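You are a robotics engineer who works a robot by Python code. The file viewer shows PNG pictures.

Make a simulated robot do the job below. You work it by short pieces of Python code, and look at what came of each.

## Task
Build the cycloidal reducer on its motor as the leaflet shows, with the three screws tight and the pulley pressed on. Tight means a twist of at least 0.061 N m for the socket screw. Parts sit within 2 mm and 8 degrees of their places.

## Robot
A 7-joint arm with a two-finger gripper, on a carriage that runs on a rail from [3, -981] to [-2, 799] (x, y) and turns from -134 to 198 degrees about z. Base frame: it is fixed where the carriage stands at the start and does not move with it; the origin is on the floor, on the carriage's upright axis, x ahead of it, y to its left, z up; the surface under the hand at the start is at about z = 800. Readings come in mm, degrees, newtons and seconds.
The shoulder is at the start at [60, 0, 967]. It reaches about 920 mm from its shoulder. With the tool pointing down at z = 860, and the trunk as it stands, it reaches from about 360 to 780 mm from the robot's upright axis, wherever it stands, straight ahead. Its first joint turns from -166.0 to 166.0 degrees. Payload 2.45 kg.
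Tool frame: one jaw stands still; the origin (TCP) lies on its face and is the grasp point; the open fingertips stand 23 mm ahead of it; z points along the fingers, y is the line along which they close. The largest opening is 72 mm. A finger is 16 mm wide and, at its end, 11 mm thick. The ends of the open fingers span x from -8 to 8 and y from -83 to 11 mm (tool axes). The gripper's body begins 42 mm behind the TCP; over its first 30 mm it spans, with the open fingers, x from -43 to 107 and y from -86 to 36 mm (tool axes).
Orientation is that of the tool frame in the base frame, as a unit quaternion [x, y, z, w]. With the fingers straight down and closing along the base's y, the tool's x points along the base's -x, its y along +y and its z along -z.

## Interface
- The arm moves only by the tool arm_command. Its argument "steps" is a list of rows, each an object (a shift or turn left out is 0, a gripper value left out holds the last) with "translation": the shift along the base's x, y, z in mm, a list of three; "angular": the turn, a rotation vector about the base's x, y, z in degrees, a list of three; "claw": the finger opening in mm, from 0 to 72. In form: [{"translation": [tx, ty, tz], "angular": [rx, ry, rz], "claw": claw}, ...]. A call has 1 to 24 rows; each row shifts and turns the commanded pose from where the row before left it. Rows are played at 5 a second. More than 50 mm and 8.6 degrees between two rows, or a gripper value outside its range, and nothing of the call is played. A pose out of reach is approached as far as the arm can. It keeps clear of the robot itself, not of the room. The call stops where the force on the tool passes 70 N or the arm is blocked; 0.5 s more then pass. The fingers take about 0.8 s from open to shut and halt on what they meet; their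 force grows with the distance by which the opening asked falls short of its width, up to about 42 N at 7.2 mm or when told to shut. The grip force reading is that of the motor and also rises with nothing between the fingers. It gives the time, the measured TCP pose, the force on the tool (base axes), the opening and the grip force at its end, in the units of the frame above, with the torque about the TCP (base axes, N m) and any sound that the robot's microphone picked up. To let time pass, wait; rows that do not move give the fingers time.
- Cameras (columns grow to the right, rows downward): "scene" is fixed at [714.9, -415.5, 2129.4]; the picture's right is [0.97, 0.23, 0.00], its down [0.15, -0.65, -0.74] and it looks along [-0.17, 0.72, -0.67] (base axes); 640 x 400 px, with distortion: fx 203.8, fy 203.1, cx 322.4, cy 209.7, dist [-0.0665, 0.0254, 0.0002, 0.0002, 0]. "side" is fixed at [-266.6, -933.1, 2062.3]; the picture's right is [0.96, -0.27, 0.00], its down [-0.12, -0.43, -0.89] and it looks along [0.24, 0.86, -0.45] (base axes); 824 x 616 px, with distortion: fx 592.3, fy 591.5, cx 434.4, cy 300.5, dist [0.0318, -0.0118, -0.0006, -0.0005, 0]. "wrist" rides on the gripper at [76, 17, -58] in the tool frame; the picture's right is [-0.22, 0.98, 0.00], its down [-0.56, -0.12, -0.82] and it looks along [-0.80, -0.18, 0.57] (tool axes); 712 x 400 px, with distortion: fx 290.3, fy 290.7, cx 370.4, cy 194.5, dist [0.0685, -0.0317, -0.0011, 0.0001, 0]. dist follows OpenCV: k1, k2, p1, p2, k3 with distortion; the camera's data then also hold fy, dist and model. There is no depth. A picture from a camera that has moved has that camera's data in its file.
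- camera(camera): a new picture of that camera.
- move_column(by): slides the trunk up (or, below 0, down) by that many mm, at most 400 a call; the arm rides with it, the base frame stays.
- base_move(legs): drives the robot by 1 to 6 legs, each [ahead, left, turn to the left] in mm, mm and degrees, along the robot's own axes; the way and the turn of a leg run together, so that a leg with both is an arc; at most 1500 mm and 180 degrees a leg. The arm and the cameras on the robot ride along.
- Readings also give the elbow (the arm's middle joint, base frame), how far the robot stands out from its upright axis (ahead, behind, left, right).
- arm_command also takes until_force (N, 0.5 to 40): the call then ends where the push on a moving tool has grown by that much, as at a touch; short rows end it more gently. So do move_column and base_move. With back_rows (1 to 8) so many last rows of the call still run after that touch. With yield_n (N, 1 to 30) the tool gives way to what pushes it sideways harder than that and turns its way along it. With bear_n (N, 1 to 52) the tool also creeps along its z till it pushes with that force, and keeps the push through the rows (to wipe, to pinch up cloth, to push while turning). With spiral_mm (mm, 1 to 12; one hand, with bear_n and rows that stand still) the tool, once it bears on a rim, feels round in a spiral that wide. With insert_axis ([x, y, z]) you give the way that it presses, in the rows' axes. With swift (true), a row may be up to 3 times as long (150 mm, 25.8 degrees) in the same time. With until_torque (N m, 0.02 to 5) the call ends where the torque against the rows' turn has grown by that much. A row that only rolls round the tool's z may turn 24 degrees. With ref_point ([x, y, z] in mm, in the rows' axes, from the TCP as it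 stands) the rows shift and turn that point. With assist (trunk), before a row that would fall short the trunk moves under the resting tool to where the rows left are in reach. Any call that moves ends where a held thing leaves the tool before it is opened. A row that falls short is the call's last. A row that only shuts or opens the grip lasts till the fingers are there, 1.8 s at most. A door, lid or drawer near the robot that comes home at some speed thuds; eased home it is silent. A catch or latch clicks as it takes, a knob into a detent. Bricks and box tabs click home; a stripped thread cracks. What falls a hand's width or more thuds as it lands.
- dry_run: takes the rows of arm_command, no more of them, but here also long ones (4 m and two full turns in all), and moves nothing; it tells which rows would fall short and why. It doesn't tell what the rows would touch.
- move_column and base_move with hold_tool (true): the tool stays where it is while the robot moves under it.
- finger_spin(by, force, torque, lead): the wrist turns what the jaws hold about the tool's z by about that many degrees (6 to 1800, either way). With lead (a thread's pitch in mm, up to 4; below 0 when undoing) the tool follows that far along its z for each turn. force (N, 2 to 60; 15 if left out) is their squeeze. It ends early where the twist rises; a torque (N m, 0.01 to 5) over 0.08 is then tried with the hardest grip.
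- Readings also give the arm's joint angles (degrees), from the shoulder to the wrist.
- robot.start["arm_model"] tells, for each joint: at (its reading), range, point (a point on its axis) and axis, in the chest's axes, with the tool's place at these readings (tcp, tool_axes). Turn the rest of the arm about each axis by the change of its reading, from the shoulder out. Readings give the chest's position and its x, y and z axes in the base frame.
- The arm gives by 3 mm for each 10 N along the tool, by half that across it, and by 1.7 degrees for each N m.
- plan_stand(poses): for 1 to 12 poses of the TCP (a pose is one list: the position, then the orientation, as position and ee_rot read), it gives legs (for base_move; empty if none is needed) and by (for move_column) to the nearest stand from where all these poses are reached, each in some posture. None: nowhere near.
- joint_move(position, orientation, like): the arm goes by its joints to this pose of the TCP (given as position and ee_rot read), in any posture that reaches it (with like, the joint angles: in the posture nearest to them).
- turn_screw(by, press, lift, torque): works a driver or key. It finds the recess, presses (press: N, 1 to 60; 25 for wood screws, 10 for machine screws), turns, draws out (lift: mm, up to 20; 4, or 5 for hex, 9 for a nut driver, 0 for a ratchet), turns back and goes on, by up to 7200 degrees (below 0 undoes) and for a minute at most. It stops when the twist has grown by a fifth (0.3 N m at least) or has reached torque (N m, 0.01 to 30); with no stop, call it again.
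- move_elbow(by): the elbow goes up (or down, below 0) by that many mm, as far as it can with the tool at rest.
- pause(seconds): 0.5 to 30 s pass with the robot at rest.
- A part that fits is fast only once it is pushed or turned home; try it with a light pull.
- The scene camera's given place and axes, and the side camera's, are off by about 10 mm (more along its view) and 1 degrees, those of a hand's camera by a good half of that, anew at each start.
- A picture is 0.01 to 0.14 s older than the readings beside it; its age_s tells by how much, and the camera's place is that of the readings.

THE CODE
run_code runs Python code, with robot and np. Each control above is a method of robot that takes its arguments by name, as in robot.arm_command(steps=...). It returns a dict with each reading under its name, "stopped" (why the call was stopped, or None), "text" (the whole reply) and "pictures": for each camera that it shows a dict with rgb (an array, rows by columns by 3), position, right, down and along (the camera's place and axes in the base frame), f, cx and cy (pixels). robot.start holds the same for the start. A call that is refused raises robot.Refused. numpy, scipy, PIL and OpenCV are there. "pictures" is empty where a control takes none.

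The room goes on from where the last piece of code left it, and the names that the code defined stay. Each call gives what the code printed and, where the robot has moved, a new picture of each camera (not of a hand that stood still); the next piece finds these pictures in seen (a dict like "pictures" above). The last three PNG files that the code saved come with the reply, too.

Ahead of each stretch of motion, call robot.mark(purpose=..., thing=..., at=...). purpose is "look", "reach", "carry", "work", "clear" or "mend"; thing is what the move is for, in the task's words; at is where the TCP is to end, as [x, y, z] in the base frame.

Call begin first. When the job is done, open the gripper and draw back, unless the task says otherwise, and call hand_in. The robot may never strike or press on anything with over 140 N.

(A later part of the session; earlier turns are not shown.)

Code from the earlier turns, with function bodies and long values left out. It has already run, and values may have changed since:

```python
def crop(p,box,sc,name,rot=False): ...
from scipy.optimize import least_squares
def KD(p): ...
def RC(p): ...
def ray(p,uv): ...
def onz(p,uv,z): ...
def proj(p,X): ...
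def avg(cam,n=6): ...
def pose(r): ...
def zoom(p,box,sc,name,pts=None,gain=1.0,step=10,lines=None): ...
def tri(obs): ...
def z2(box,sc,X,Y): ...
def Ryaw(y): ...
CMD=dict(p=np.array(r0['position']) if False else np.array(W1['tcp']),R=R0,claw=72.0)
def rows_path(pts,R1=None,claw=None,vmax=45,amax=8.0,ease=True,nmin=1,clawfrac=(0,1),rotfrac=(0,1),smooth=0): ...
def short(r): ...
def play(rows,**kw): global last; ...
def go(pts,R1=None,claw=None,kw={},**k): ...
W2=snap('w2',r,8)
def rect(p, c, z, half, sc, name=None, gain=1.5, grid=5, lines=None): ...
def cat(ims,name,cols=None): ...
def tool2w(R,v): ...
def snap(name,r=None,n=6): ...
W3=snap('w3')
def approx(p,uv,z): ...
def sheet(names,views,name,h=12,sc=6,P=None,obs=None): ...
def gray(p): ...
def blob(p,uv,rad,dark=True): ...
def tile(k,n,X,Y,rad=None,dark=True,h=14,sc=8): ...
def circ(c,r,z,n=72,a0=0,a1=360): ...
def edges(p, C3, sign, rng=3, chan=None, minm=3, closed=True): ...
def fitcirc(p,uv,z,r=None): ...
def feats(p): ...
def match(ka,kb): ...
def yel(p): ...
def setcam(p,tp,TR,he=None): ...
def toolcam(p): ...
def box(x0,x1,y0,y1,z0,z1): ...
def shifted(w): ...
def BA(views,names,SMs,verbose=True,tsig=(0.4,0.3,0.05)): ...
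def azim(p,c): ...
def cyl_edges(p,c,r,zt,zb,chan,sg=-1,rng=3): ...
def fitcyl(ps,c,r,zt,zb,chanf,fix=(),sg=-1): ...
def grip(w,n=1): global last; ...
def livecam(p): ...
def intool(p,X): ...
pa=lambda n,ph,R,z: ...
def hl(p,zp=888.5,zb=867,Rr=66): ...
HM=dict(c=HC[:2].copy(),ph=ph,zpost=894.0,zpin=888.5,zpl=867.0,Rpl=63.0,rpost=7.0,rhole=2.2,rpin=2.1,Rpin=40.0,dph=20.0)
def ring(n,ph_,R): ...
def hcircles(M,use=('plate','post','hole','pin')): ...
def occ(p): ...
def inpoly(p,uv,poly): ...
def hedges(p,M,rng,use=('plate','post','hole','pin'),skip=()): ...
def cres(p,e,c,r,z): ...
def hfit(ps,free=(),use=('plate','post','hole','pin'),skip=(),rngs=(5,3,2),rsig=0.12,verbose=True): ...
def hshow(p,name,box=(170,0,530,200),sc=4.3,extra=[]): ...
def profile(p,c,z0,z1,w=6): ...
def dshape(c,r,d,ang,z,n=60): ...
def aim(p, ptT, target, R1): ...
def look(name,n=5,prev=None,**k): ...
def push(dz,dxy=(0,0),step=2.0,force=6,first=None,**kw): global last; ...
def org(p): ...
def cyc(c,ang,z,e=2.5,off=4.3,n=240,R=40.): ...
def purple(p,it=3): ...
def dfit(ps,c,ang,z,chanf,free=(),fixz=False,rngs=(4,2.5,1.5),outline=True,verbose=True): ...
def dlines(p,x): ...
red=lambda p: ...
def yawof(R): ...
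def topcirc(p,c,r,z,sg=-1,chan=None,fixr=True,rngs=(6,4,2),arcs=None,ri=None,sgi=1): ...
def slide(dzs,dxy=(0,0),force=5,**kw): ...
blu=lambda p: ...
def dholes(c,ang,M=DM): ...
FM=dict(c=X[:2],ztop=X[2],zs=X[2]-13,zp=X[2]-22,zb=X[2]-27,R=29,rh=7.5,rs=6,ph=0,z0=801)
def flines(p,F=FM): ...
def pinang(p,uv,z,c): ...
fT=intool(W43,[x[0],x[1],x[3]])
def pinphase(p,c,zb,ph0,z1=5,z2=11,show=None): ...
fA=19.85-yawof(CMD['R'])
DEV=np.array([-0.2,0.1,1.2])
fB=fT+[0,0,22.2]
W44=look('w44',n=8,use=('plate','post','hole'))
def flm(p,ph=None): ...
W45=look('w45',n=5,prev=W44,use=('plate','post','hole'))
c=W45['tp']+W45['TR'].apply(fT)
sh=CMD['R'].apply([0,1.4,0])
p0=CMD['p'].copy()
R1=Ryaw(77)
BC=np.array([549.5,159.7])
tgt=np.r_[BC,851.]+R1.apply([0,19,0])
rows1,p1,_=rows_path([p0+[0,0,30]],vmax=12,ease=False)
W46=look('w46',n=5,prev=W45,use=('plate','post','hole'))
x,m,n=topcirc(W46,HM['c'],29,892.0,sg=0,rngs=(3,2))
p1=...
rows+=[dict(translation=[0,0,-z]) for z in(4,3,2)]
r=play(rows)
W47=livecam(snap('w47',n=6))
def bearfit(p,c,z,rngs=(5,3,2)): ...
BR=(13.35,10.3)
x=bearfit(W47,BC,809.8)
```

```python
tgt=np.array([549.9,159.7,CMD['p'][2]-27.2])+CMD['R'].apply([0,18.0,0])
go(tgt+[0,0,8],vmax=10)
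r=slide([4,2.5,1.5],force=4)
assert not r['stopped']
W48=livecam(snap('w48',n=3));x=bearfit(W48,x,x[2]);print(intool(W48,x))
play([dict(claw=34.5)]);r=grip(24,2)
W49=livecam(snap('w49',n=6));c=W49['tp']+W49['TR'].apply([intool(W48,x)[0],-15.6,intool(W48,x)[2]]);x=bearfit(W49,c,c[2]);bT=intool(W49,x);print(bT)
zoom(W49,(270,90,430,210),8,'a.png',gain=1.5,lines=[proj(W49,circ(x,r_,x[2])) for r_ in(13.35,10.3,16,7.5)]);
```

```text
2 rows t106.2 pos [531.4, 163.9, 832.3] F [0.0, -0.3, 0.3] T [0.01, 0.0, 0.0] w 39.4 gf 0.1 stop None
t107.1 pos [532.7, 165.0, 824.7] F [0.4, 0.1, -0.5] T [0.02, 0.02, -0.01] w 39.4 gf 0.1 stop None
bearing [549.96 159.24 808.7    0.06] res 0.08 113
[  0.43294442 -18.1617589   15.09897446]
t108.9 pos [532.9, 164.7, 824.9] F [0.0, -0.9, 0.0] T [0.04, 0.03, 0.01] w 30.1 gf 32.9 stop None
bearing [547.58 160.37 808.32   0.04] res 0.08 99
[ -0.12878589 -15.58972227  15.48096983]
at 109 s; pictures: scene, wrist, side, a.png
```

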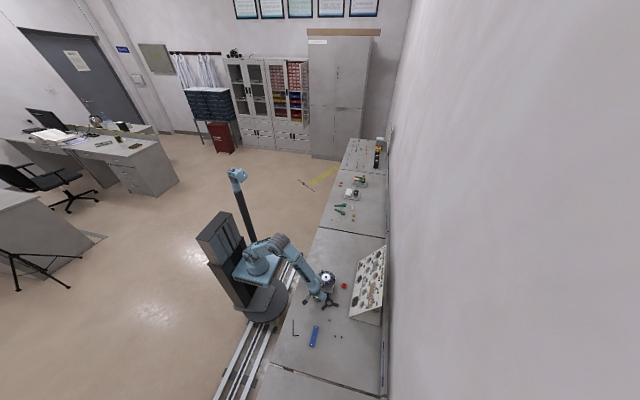

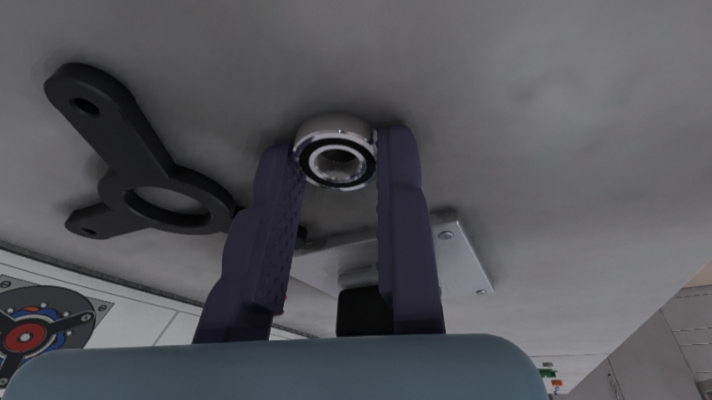

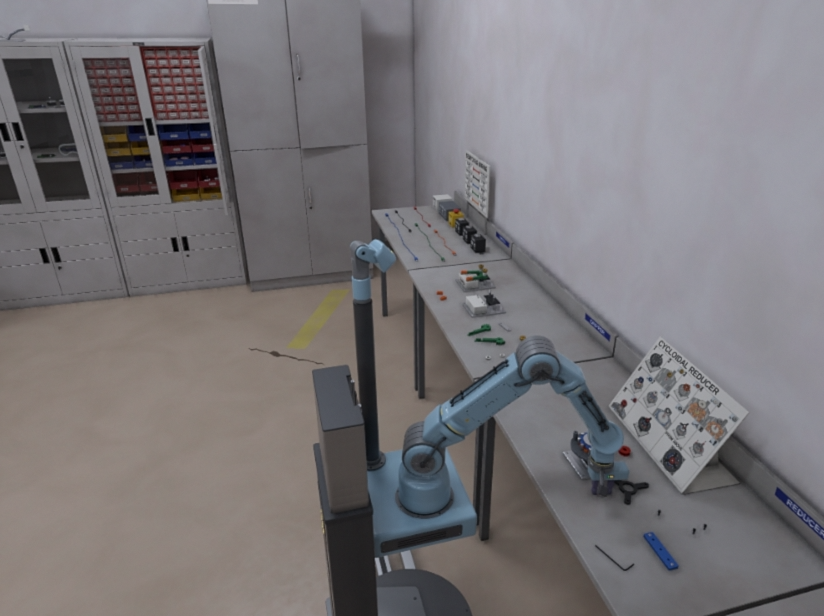

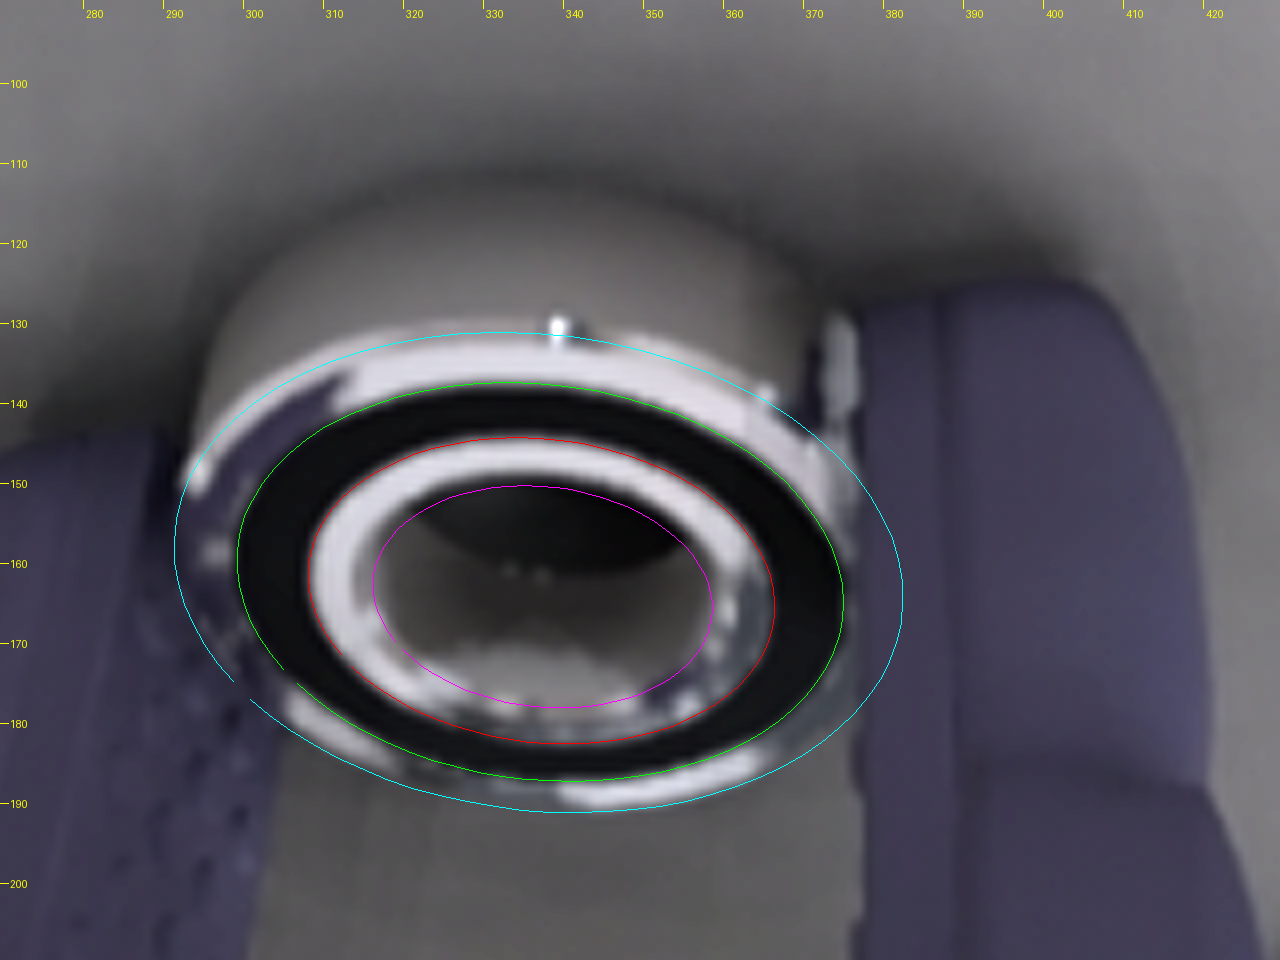

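```python
BR=(13.27,10.24)
bT=np.array([0.25,-15.42,15.1]);bB=bT+[0,0,9]
FCc=HM['c']+[0,-0.2]
R1=Ryaw(95)
DEV=np.array([-0.1,-0.1,1.6])
tgt=np.r_[FCc,918.]-R1.apply(bB)-DEV;print(tgt)
robot.mark(purpose='carry',thing='ball bearing',at=[float(tgt[0]),float(tgt[1]),917.])
p0=CMD['p'].copy()
rows,p1,_=rows_path([p0+[0,0,125],[tgt[0]-3,tgt[1]-20,962],tgt+[0,0,10]],R1,smooth=40,vmax=34,rotfrac=(0.3,0.9))
rows+=[dict(translation=[0,0,-z]) for z in(4,3,2,1)]
r=play(rows);CMD['p']=tgt;CMD['R']=R1;print(len(rows),short(r))
W50=look('w50',n=6,use=('plate','post','hole'))
c=W50['tp']+W50['TR'].apply(bT);print(c-np.r_[FCc,0])
x=bearfit(W50,c,c[2],rngs=(3,2));print(intool(W50,x))
x,m,n=topcirc(W50,HM['c'],29,892.0,sg=0,rngs=(3,2));print(x[:2]-HM['c'],x[3],m,n)
hshow(W50,'a.png',box=(150,0,530,220),sc=4.1,extra=[proj(W50,circ(x,29,x[3])),proj(W50,circ(x,7.5,892.7))])
```

```text
[561.55868251 279.57527972 940.5       ]
13 t111.7 pos [563.0, 278.8, 940.9] F [-1.2, -0.1, 0.0] T [-0.01, -0.01, 0.0] w 30.1 gf 32.5 stop None
dev [-0.11 -0.21  1.03  0.02 -0.04  0.05] sd [0.15 0.15 0.07] plate:77/0.12 post0:28/0.10 hole0:20/0.11 post1:17/0.16 hole1:15/0.30
[ -0.00011561  -0.08957124 926.43786645]
bearing [576.84 280.37 926.5    0.08] res 0.09 97
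[  0.35819503 -15.41188599  15.04277451]
[ 0.09205104 -0.0333092 ] 891.3364615279023 0.30454351134957813 71
at 112 s; pictures: scene, wrist, side, a.png
```

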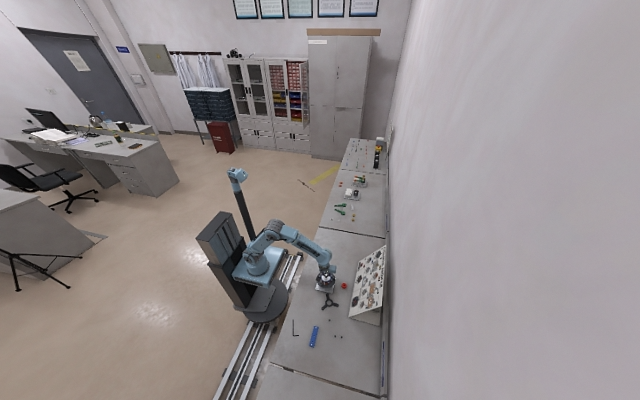

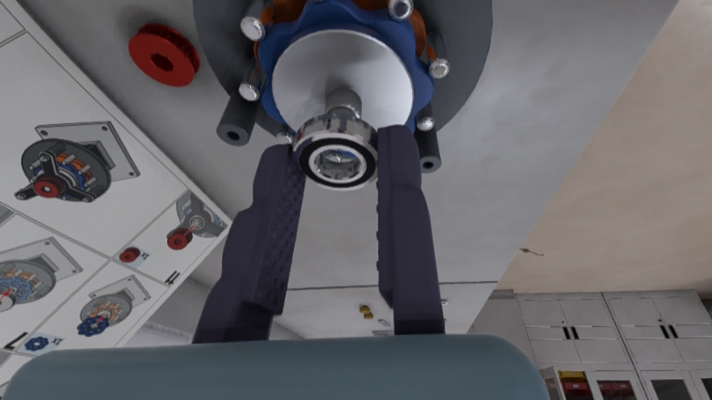

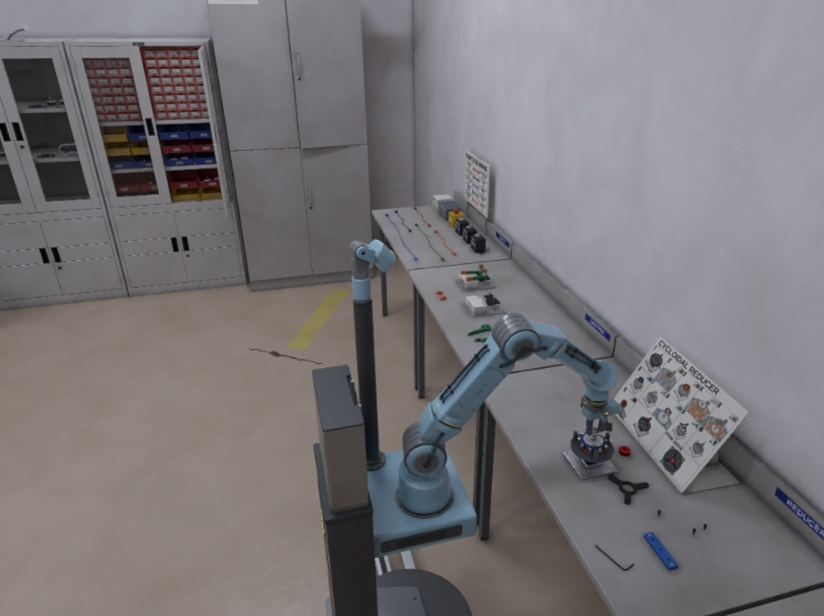

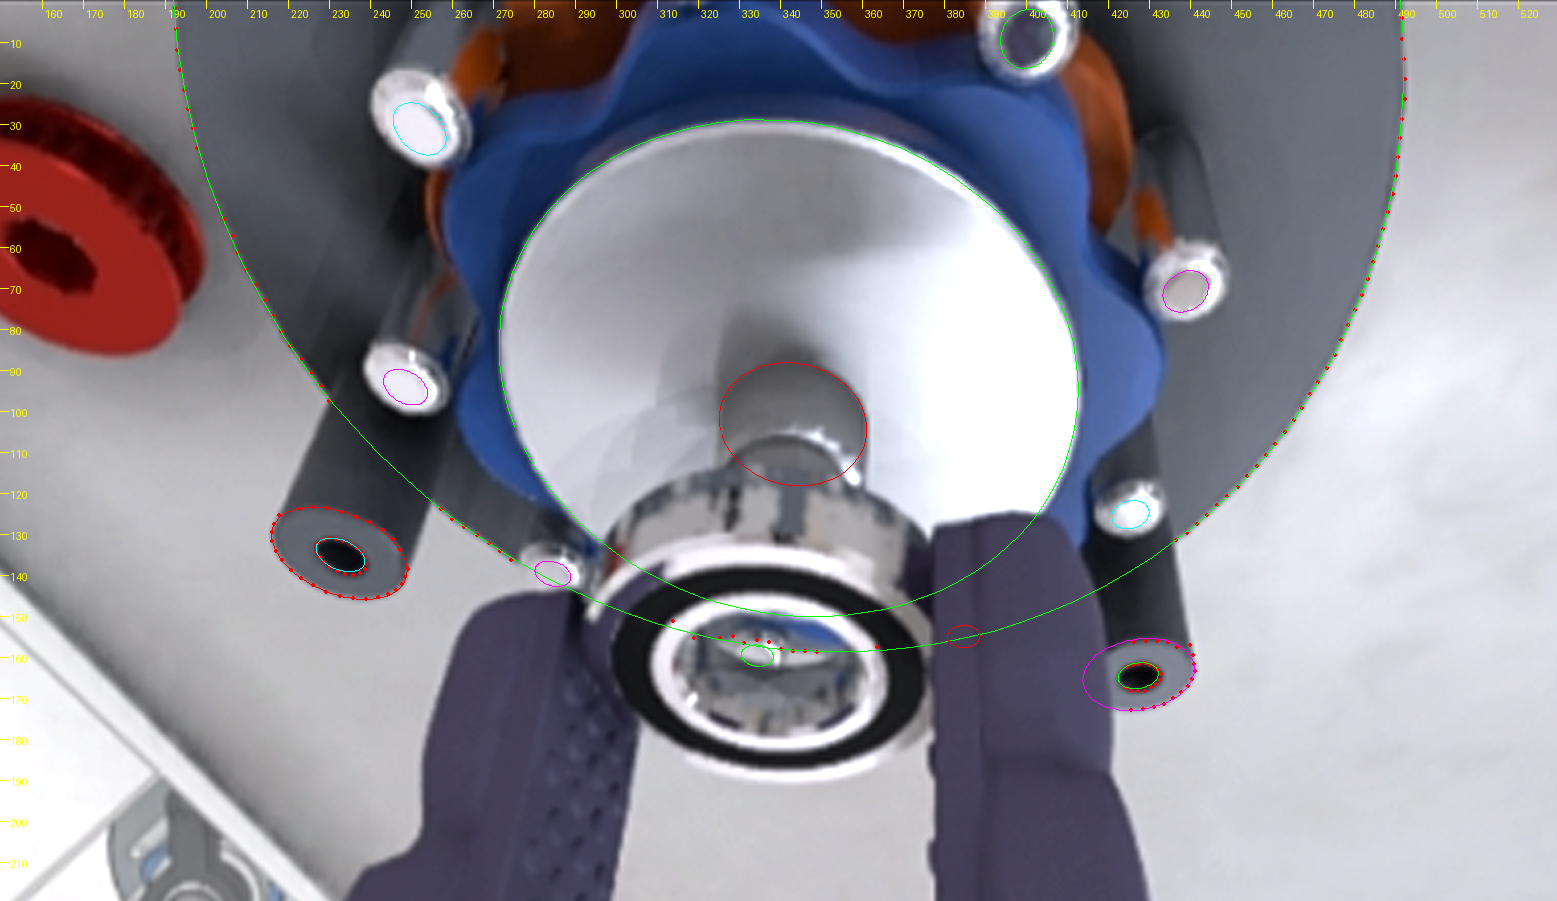

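```python
r=slide([2,2,2.5,2.5,2.5,2,1.5,1.2,1.2,1.5,2,2,1.5,1,0.8],(0,0.05),force=6)
W51=look('w51',n=5,prev=W50,use=('plate','post','hole'))
c=W51['tp']+W51['TR'].apply(bT);print(c-np.r_[FCc,0])
x=bearfit(W51,c,c[2],rngs=(3,2));print(intool(W51,x))
hshow(W51,'a.png',box=(150,0,530,240),sc=4.1)
```

```text
t114.9 pos [561.3, 279.0, 916.3] F [-0.2, -1.0, 2.2] T [0.03, -0.07, -0.01] w 30.1 gf 32.6 stop None
dev [-0.57 -0.09  2.22 -0.03 -0.06  0.07] sd [0.1  0.12 0.05] plate:73/0.16 post0:28/0.24 hole0:20/0.24 post1:15/0.11 hole1:12/0.29
[ -0.45819629   0.07552417 901.43152174]
bearing [576.41 280.61 901.4    0.07] res 0.10 79
[  0.289378   -15.44346134  15.13526037]
at 115 s; pictures: scene, wrist, side, a.png
```

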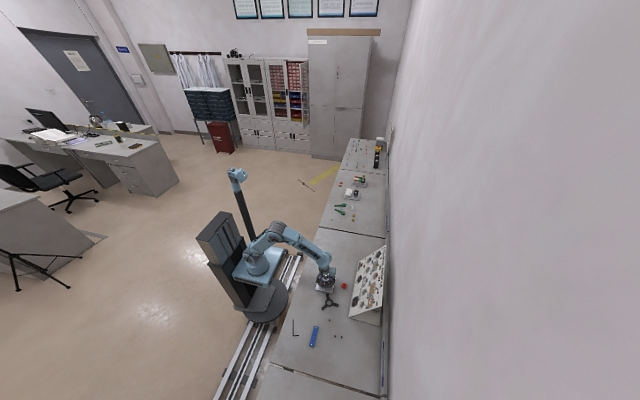

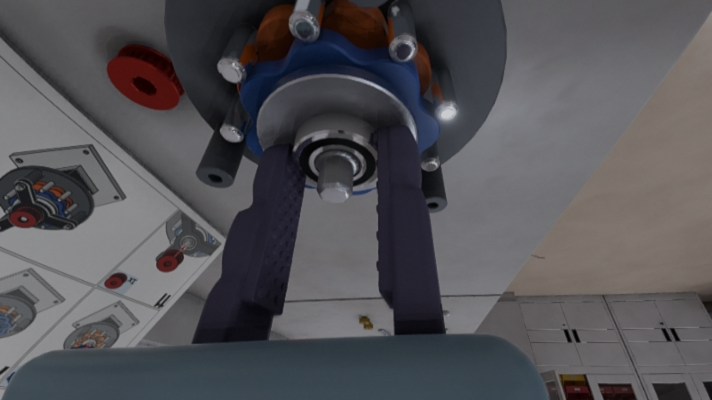

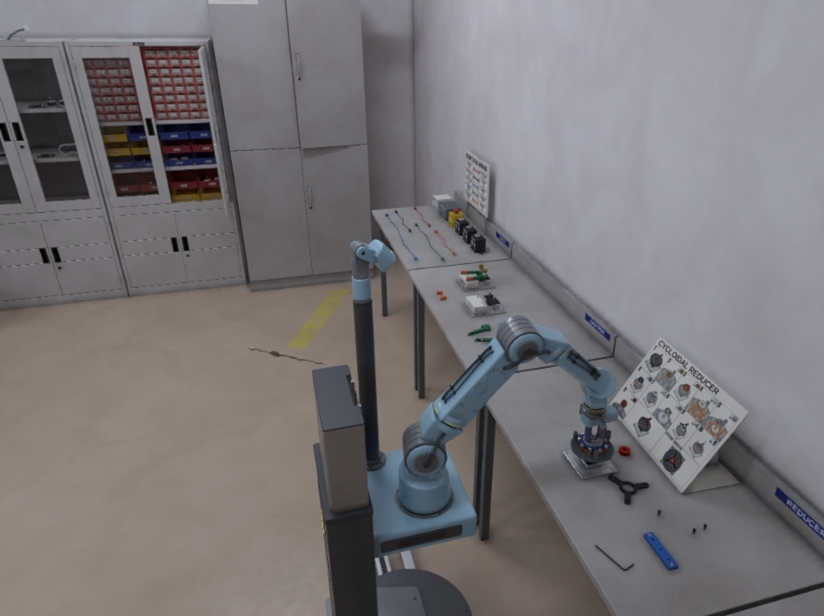

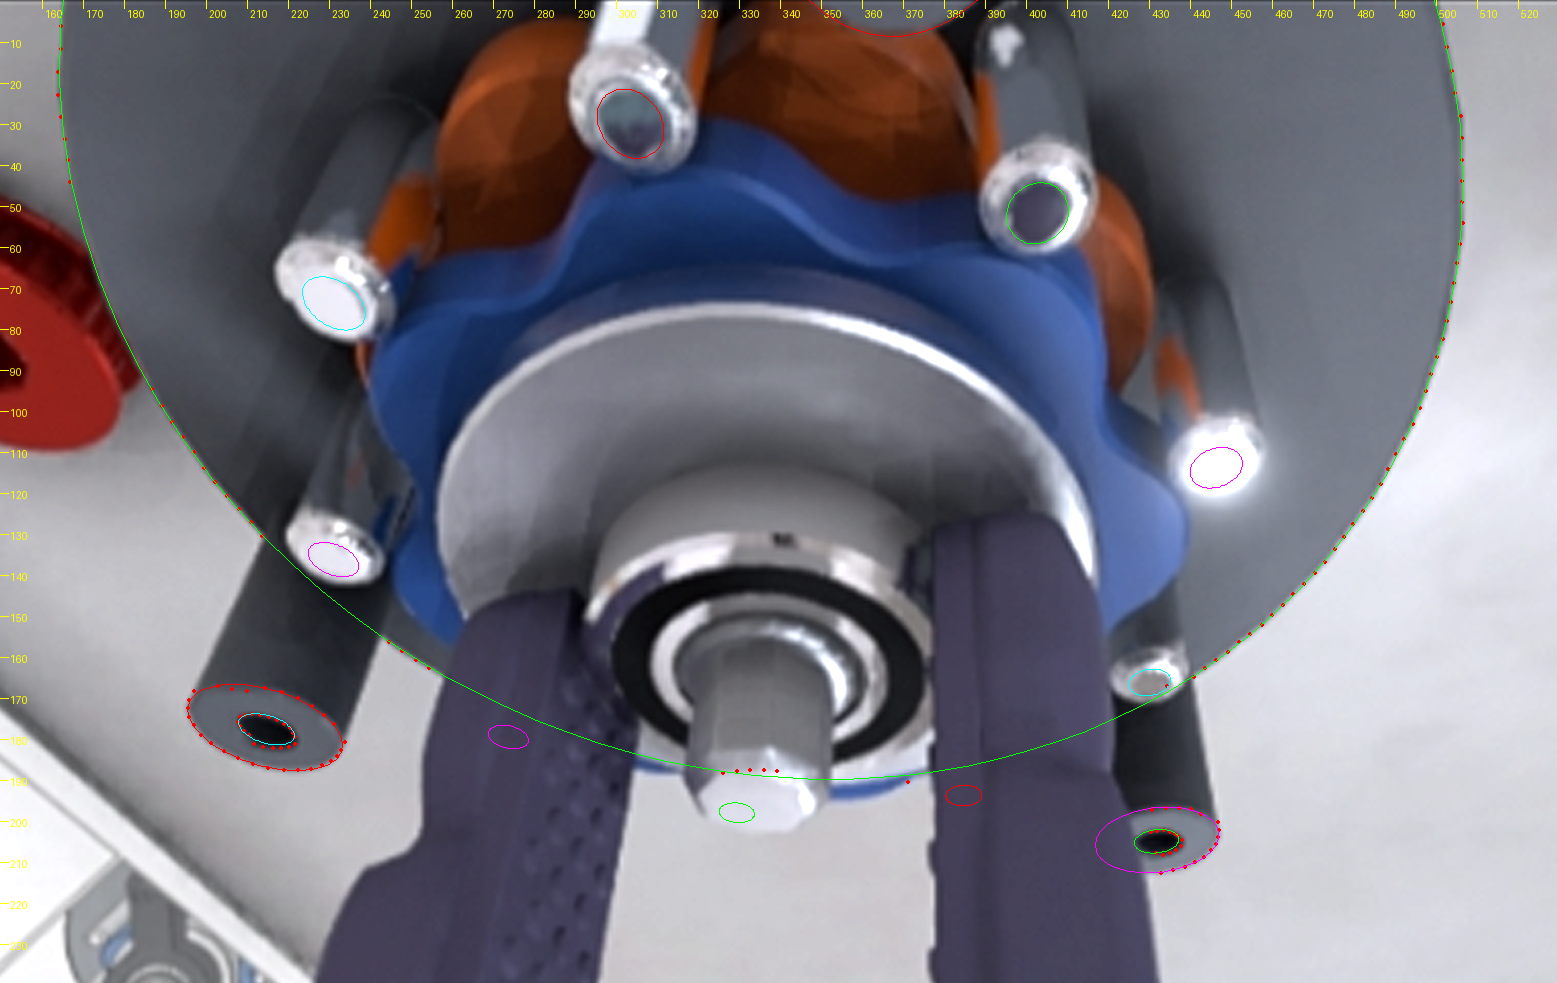

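```python
cat([rect(W47,(630,156),807,66,5.8,gain=2.3,grid=10),rect(W3,(630,156),808.5,66,5.8,gain=2.3,grid=10)],'a.png')
rect(W2,(630,156),808.5,66,7,'b.png',gain=2.3,grid=10);
```

```text
at 115 s; pictures: a.png, b.png
```

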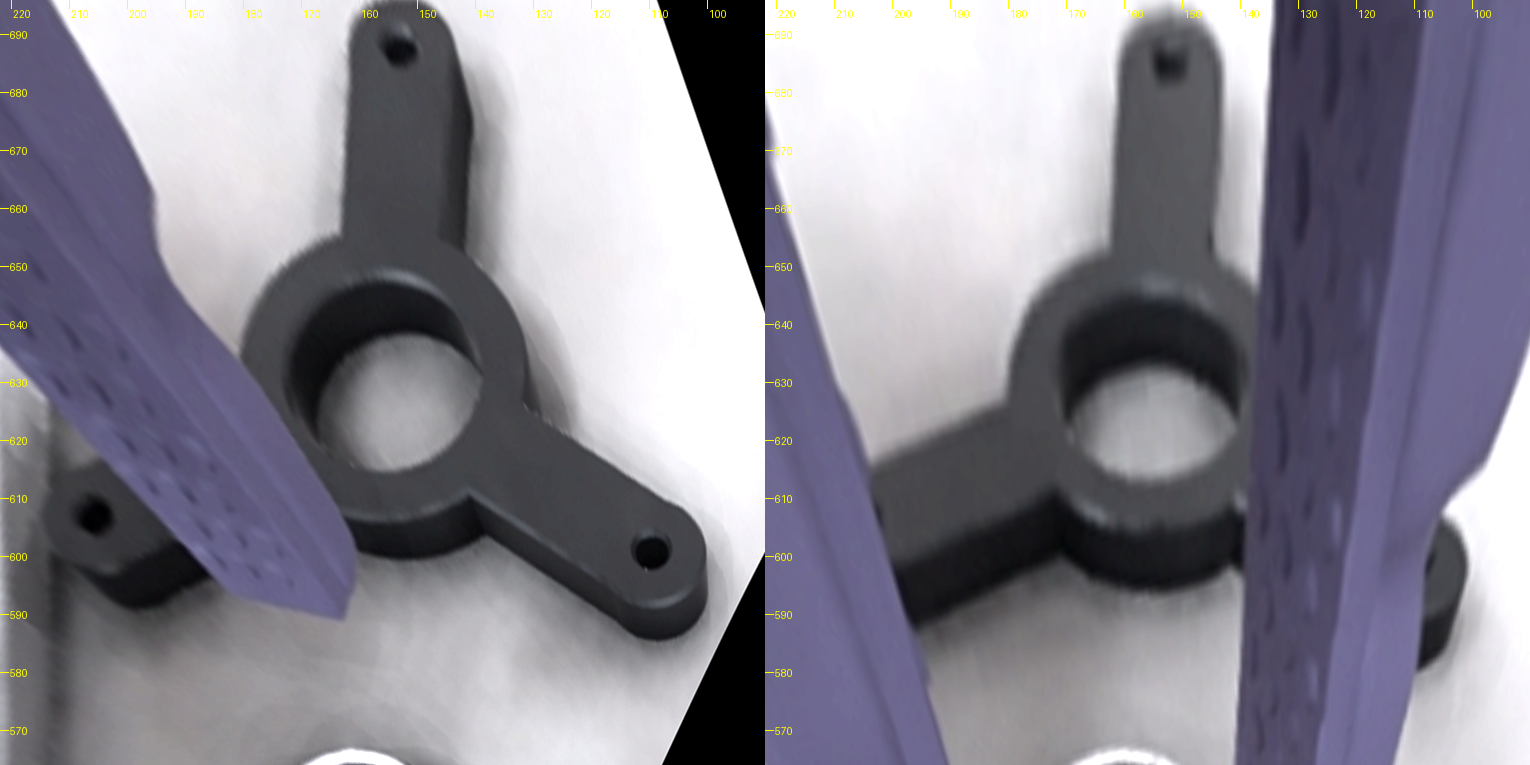

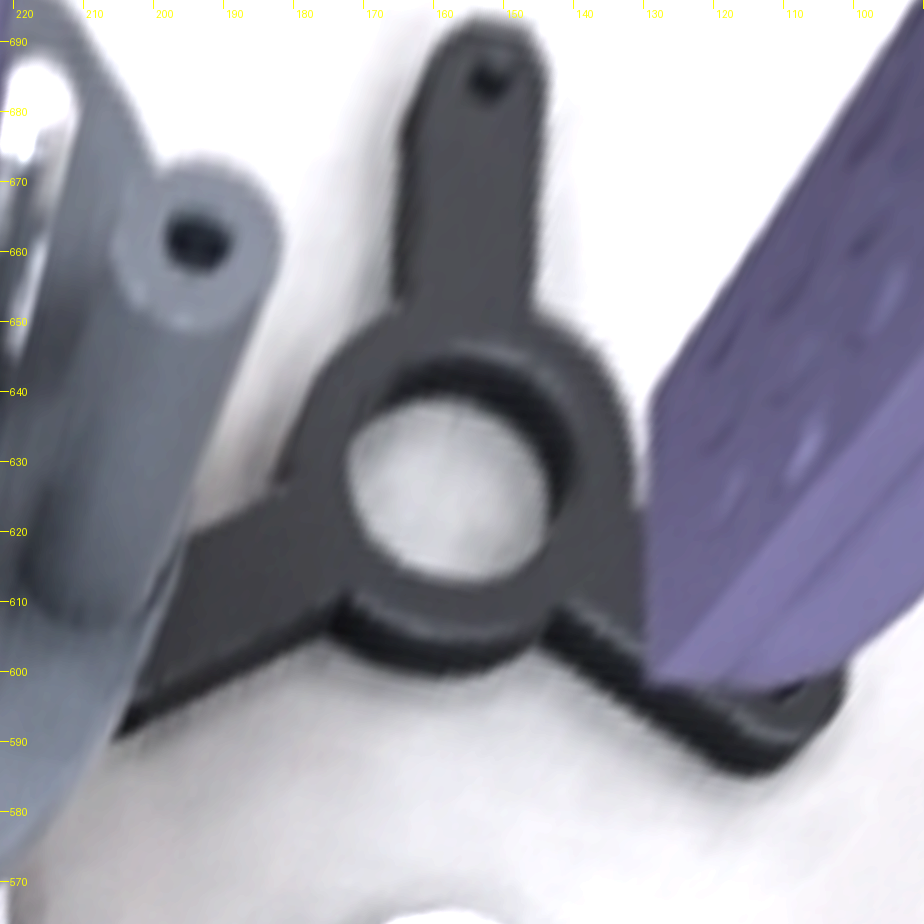

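```python
robot.mark(purpose='clear',thing='ball bearing',at=[561,279,945])
p0=CMD['p'].copy();sh=CMD['R'].apply([0,1.3,0])
play([dict(translation=[0,0,0.6],claw=36.5),dict(translation=[sh[0],sh[1],0.4])]);CMD['p']=p0+sh+[0,0,1]
p0=CMD['p'].copy()
GC=np.array([629.7,155.7]);GA=-3.6
R1=Ryaw(56.4)
tgt=np.r_[GC,850.]+R1.apply([37,12,0])
robot.mark(purpose='reach',thing='three-armed bridge',at=[float(tgt[0]),float(tgt[1]),825])
rows,p1,_=rows_path([p0+[0,0,40],[tgt[0]-3,tgt[1]+5,945],tgt+[0,0,9]],R1,claw=27,smooth=30,vmax=30,rotfrac=(0.15,0.72),clawfrac=(0.2,1))
rows+=[dict(translation=[0,0,-z]) for z in(4,3,2)]
r=play(rows);CMD['p']=tgt;CMD['R']=R1;CMD['claw']=27;print(len(rows),short(r))
W52=livecam(snap('w52',n=8))
GM=dict(rh=2.7,rb=16.0,ro=24.6,w=9.0)
def gcurves(x,M):
    c=np.array(x[:2]);C={'b':circ(c,M['rb'],x[3],72,0,359.9)}
    for i in range(3):
        a=x[2]+120*i;u=np.array([np.cos(np.radians(a)),np.sin(np.radians(a))]);v=np.array([-u[1],u[0]])
        C['h%d'%i]=circ(c+55*u,M['rh'],x[3],24,0,359.9)
        C['r%d'%i]=circ(c,M['ro'],x[3],20,a+26,a+94)
        t=np.linspace(26,55,14)[:,None]
        P=np.r_[c+t*u-M['w']*v,circ(c+55*u,M['w'],0,18,a-80,a+80)[:,:2],(c+t*u+M['w']*v)[::-1]]
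        C['a%d'%i]=np.c_[P,np.full(len(P),x[3])]
    return C
def polyd(e,C):
    A=C[:-1];B=C[1:];d=B-A;L=(d*d).sum(1);t=np.clip(((e[:,None]-A)*d).sum(2)/L,0,1);Q=A+t[...,None]*d
    D=np.linalg.norm(e[:,None]-Q,axis=2);j=D.argmin(1);k=np.arange(len(e));w=e-Q[k,j]
    return (w[:,0]*d[j,1]-w[:,1]*d[j,0])/np.sqrt(L[j])
def gedges(p,x,M,rng,mk):
    E={};ch=np.log(gray(p)+12)*40
    for n,C in gcurves(x,M).items():
        t=np.gradient(C,axis=0);nr=np.c_[t[:,1],-t[:,0]]*(-1 if n[0] in 'bh' else 1);nr/=np.linalg.norm(nr,axis=1)[:,None]
        v=p['position'][:2]-C[:,:2];v/=np.linalg.norm(v,axis=1)[:,None];face=(nr*v).sum(1)
        out=[]
        for wall in(True,False):
            if n[0]=='h': sg=1
            elif n[0]=='b': sg=1 if wall else 0
            else: sg=-1 if wall else 0
            e,idx=edges(p,C,sg,rng,ch,minm=2)
            if len(e)==0: continue
            sel=(face[idx]>0.25) if wall else ((face[idx]<-0.1) if n[0]!='h' else face[idx]<=0.25)
            out.append(e[sel])
        e=np.concatenate(out) if out else np.zeros((0,2))
        if len(e): e=e[~mk[e[:,1].round().astype(int),e[:,0].round().astype(int)]]
        if len(e)>3: E[n]=e
    return E
def gfit(p,x,free=('rh','rb','ro','w'),rngs=(5,3,2),only=None):
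    x=np.r_[x[:4],[GM[k] for k in free]];mk=purple(p)
    for rng in rngs:
        M=dict(GM);M.update(zip(free,x[4:]));E=gedges(p,x,M,rng,mk)
        if only: E={k:v for k,v in E.items() if k[0] in only}
        def f(a):
            M=dict(GM);M.update(zip(free,a[4:]));C=gcurves(a,M)
            return np.concatenate([polyd(e,proj(p,C[n])) for n,e in E.items()]+[(a[4:]-[GM[k] for k in free])*0.5])
        o=least_squares(f,x,loss='soft_l1',f_scale=0.3,x_scale='jac');x=o.x
    print('bridge',x.round(2),'res %.2f'%np.median(np.abs(o.fun)),{k:len(v) for k,v in E.items()});p['GE']=E
    return x[:4]
def glines(p,x): return [proj(p,C) for C in gcurves(x,GM).values()]
x=gfit(W52,[GC[0],GC[1],GA,807.2],rngs=(6,4,3,2));print(intool(W52,[x[0],x[1],x[3]]))
zoom(W52,(200,30,520,260),4.8,'a.png',gain=2.2,lines=glines(W52,x),pts=np.concatenate(list(W52['GE'].values())));
```

```text
13 t118.9 pos [600.0, 131.5, 850.5] F [0.7, -0.6, 0.0] T [-0.02, 0.04, 0.02] w 27.1 gf 0.0 stop None
bridge [629.02 154.29  -3.66 808.1    2.97  16.3   24.91   9.04] res 0.28 {'b': 35, 'r0': 8, 'a0': 20, 'h1': 24, 'a1': 35, 'h2': 22, 'r2': 12, 'a2': 23}
[-35.45106571 -12.21460716  41.90317959]
at 119 s; pictures: scene, wrist, side, a.png
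```

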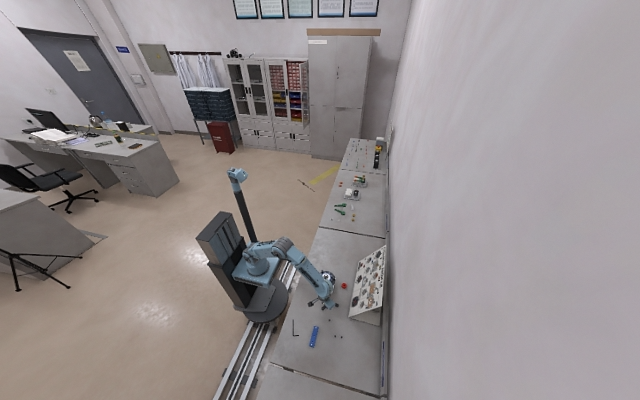

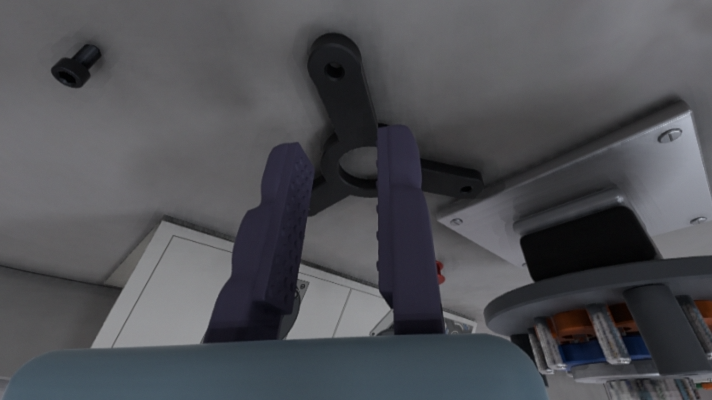

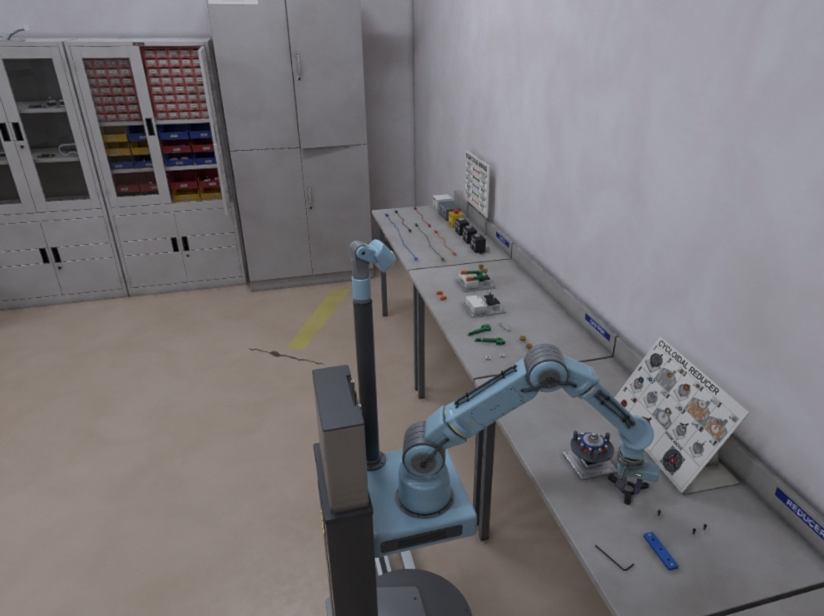

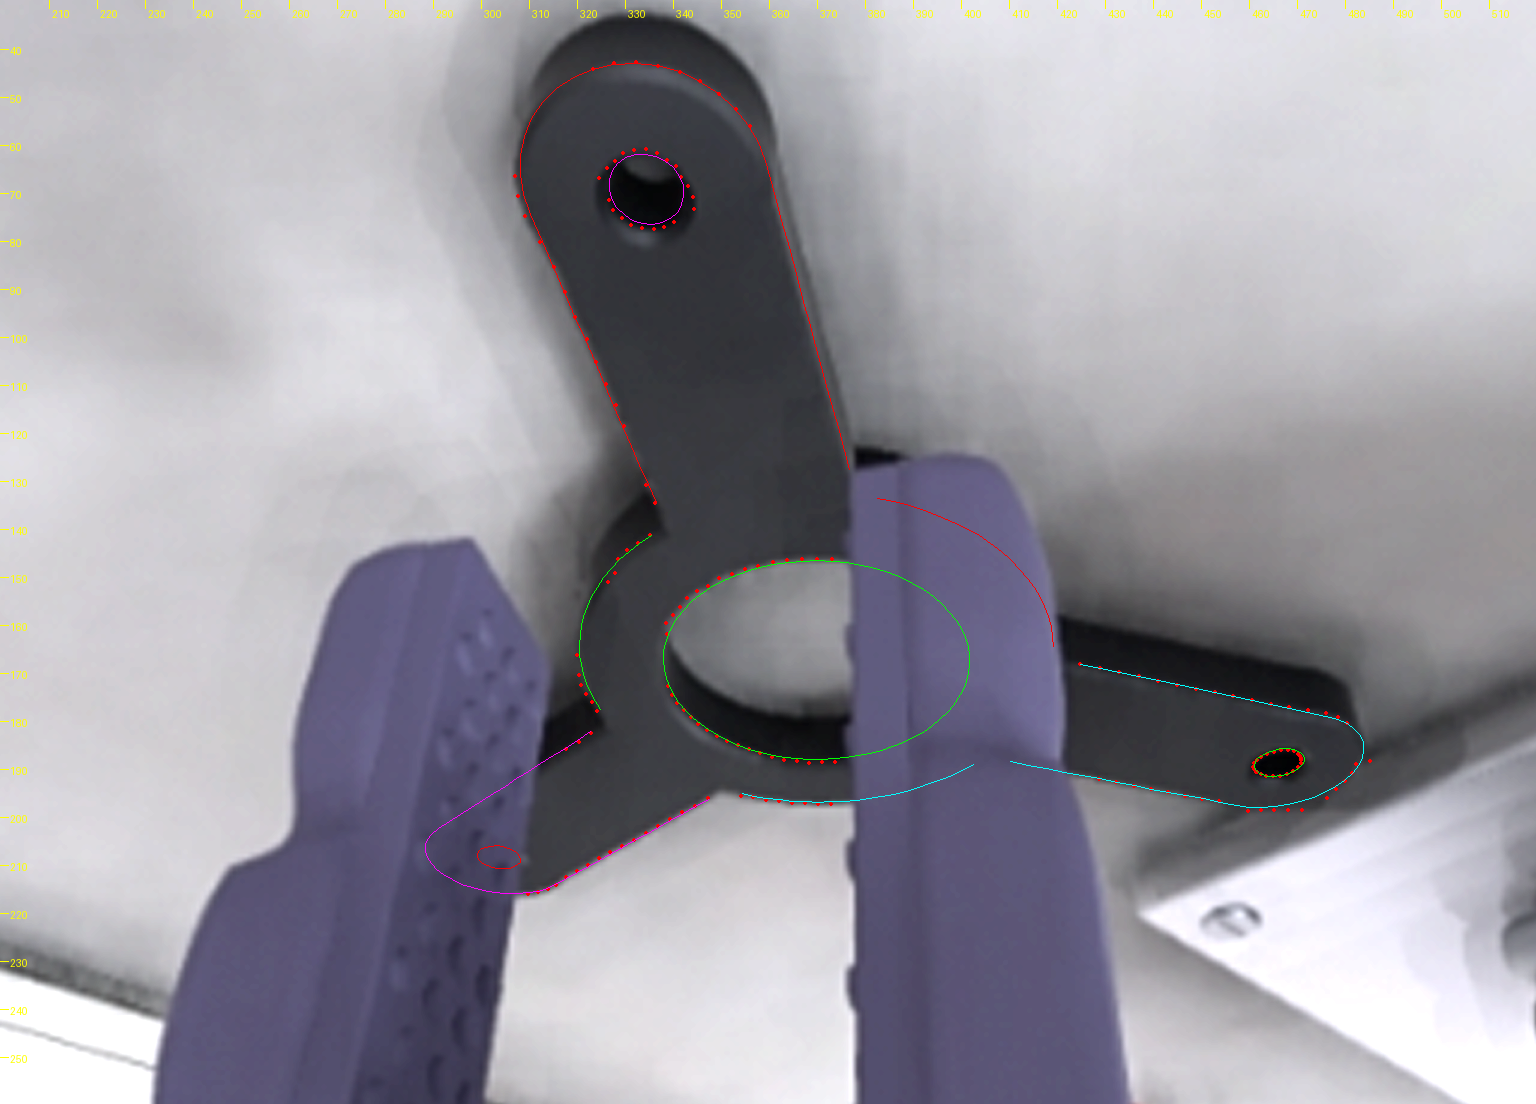

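```python
GM.update(rh=2.95,rb=16.3,ro=24.9,w=9.0)
G1=x.copy()
tgt=np.array([629.3,154.9,CMD['p'][2]-25.2])+CMD['R'].apply([35,11.2,0])
go(tgt+[0,0,8],vmax=10)
r=slide([4,2.5,1.5],force=4)
assert not r['stopped']
play([dict(claw=21.)]);r=grip(9,2)
W53=livecam(snap('w53',n=8))
c=W53['tp']+W53['TR'].apply([-35,-8.7,16.7])
x=gfit(W53,[c[0],c[1],GA,c[2]],rngs=(7,5,3,2));gT=intool(W53,[x[0],x[1],x[3]]);gA=x[2]-yawof(CMD['R']);print(gT,gA)
zoom(W53,(230,70,530,290),5,'a.png',gain=2.2,lines=glines(W53,x),pts=np.concatenate(list(W53['GE'].values())));
```

```text
2 rows t119.7 pos [600.0, 131.7, 834.9] F [0.0, 0.0, -0.4] T [-0.06, -0.01, 0.01] w 27.1 gf 0.0 stop None
t120.6 pos [600.3, 131.0, 825.2] F [0.3, 0.2, -1.3] T [-0.01, 0.01, -0.02] w 27.1 gf 0.1 stop None
t122.2 pos [600.3, 131.1, 825.2] F [-0.1, -0.1, -0.6] T [0.0, -0.01, 0.0] w 17.0 gf 35.3 stop None
bridge [628.11 157.07  -4.11 807.3    2.76  16.15  25.23   9.3 ] res 0.25 {'b': 31, 'r0': 6, 'a0': 6, 'h1': 24, 'a1': 33, 'h2': 24, 'a2': 16}
[-36.15270713  -9.0097936   17.50053161] -60.51492929973087
at 122 s; pictures: scene, wrist, side, a.png
```

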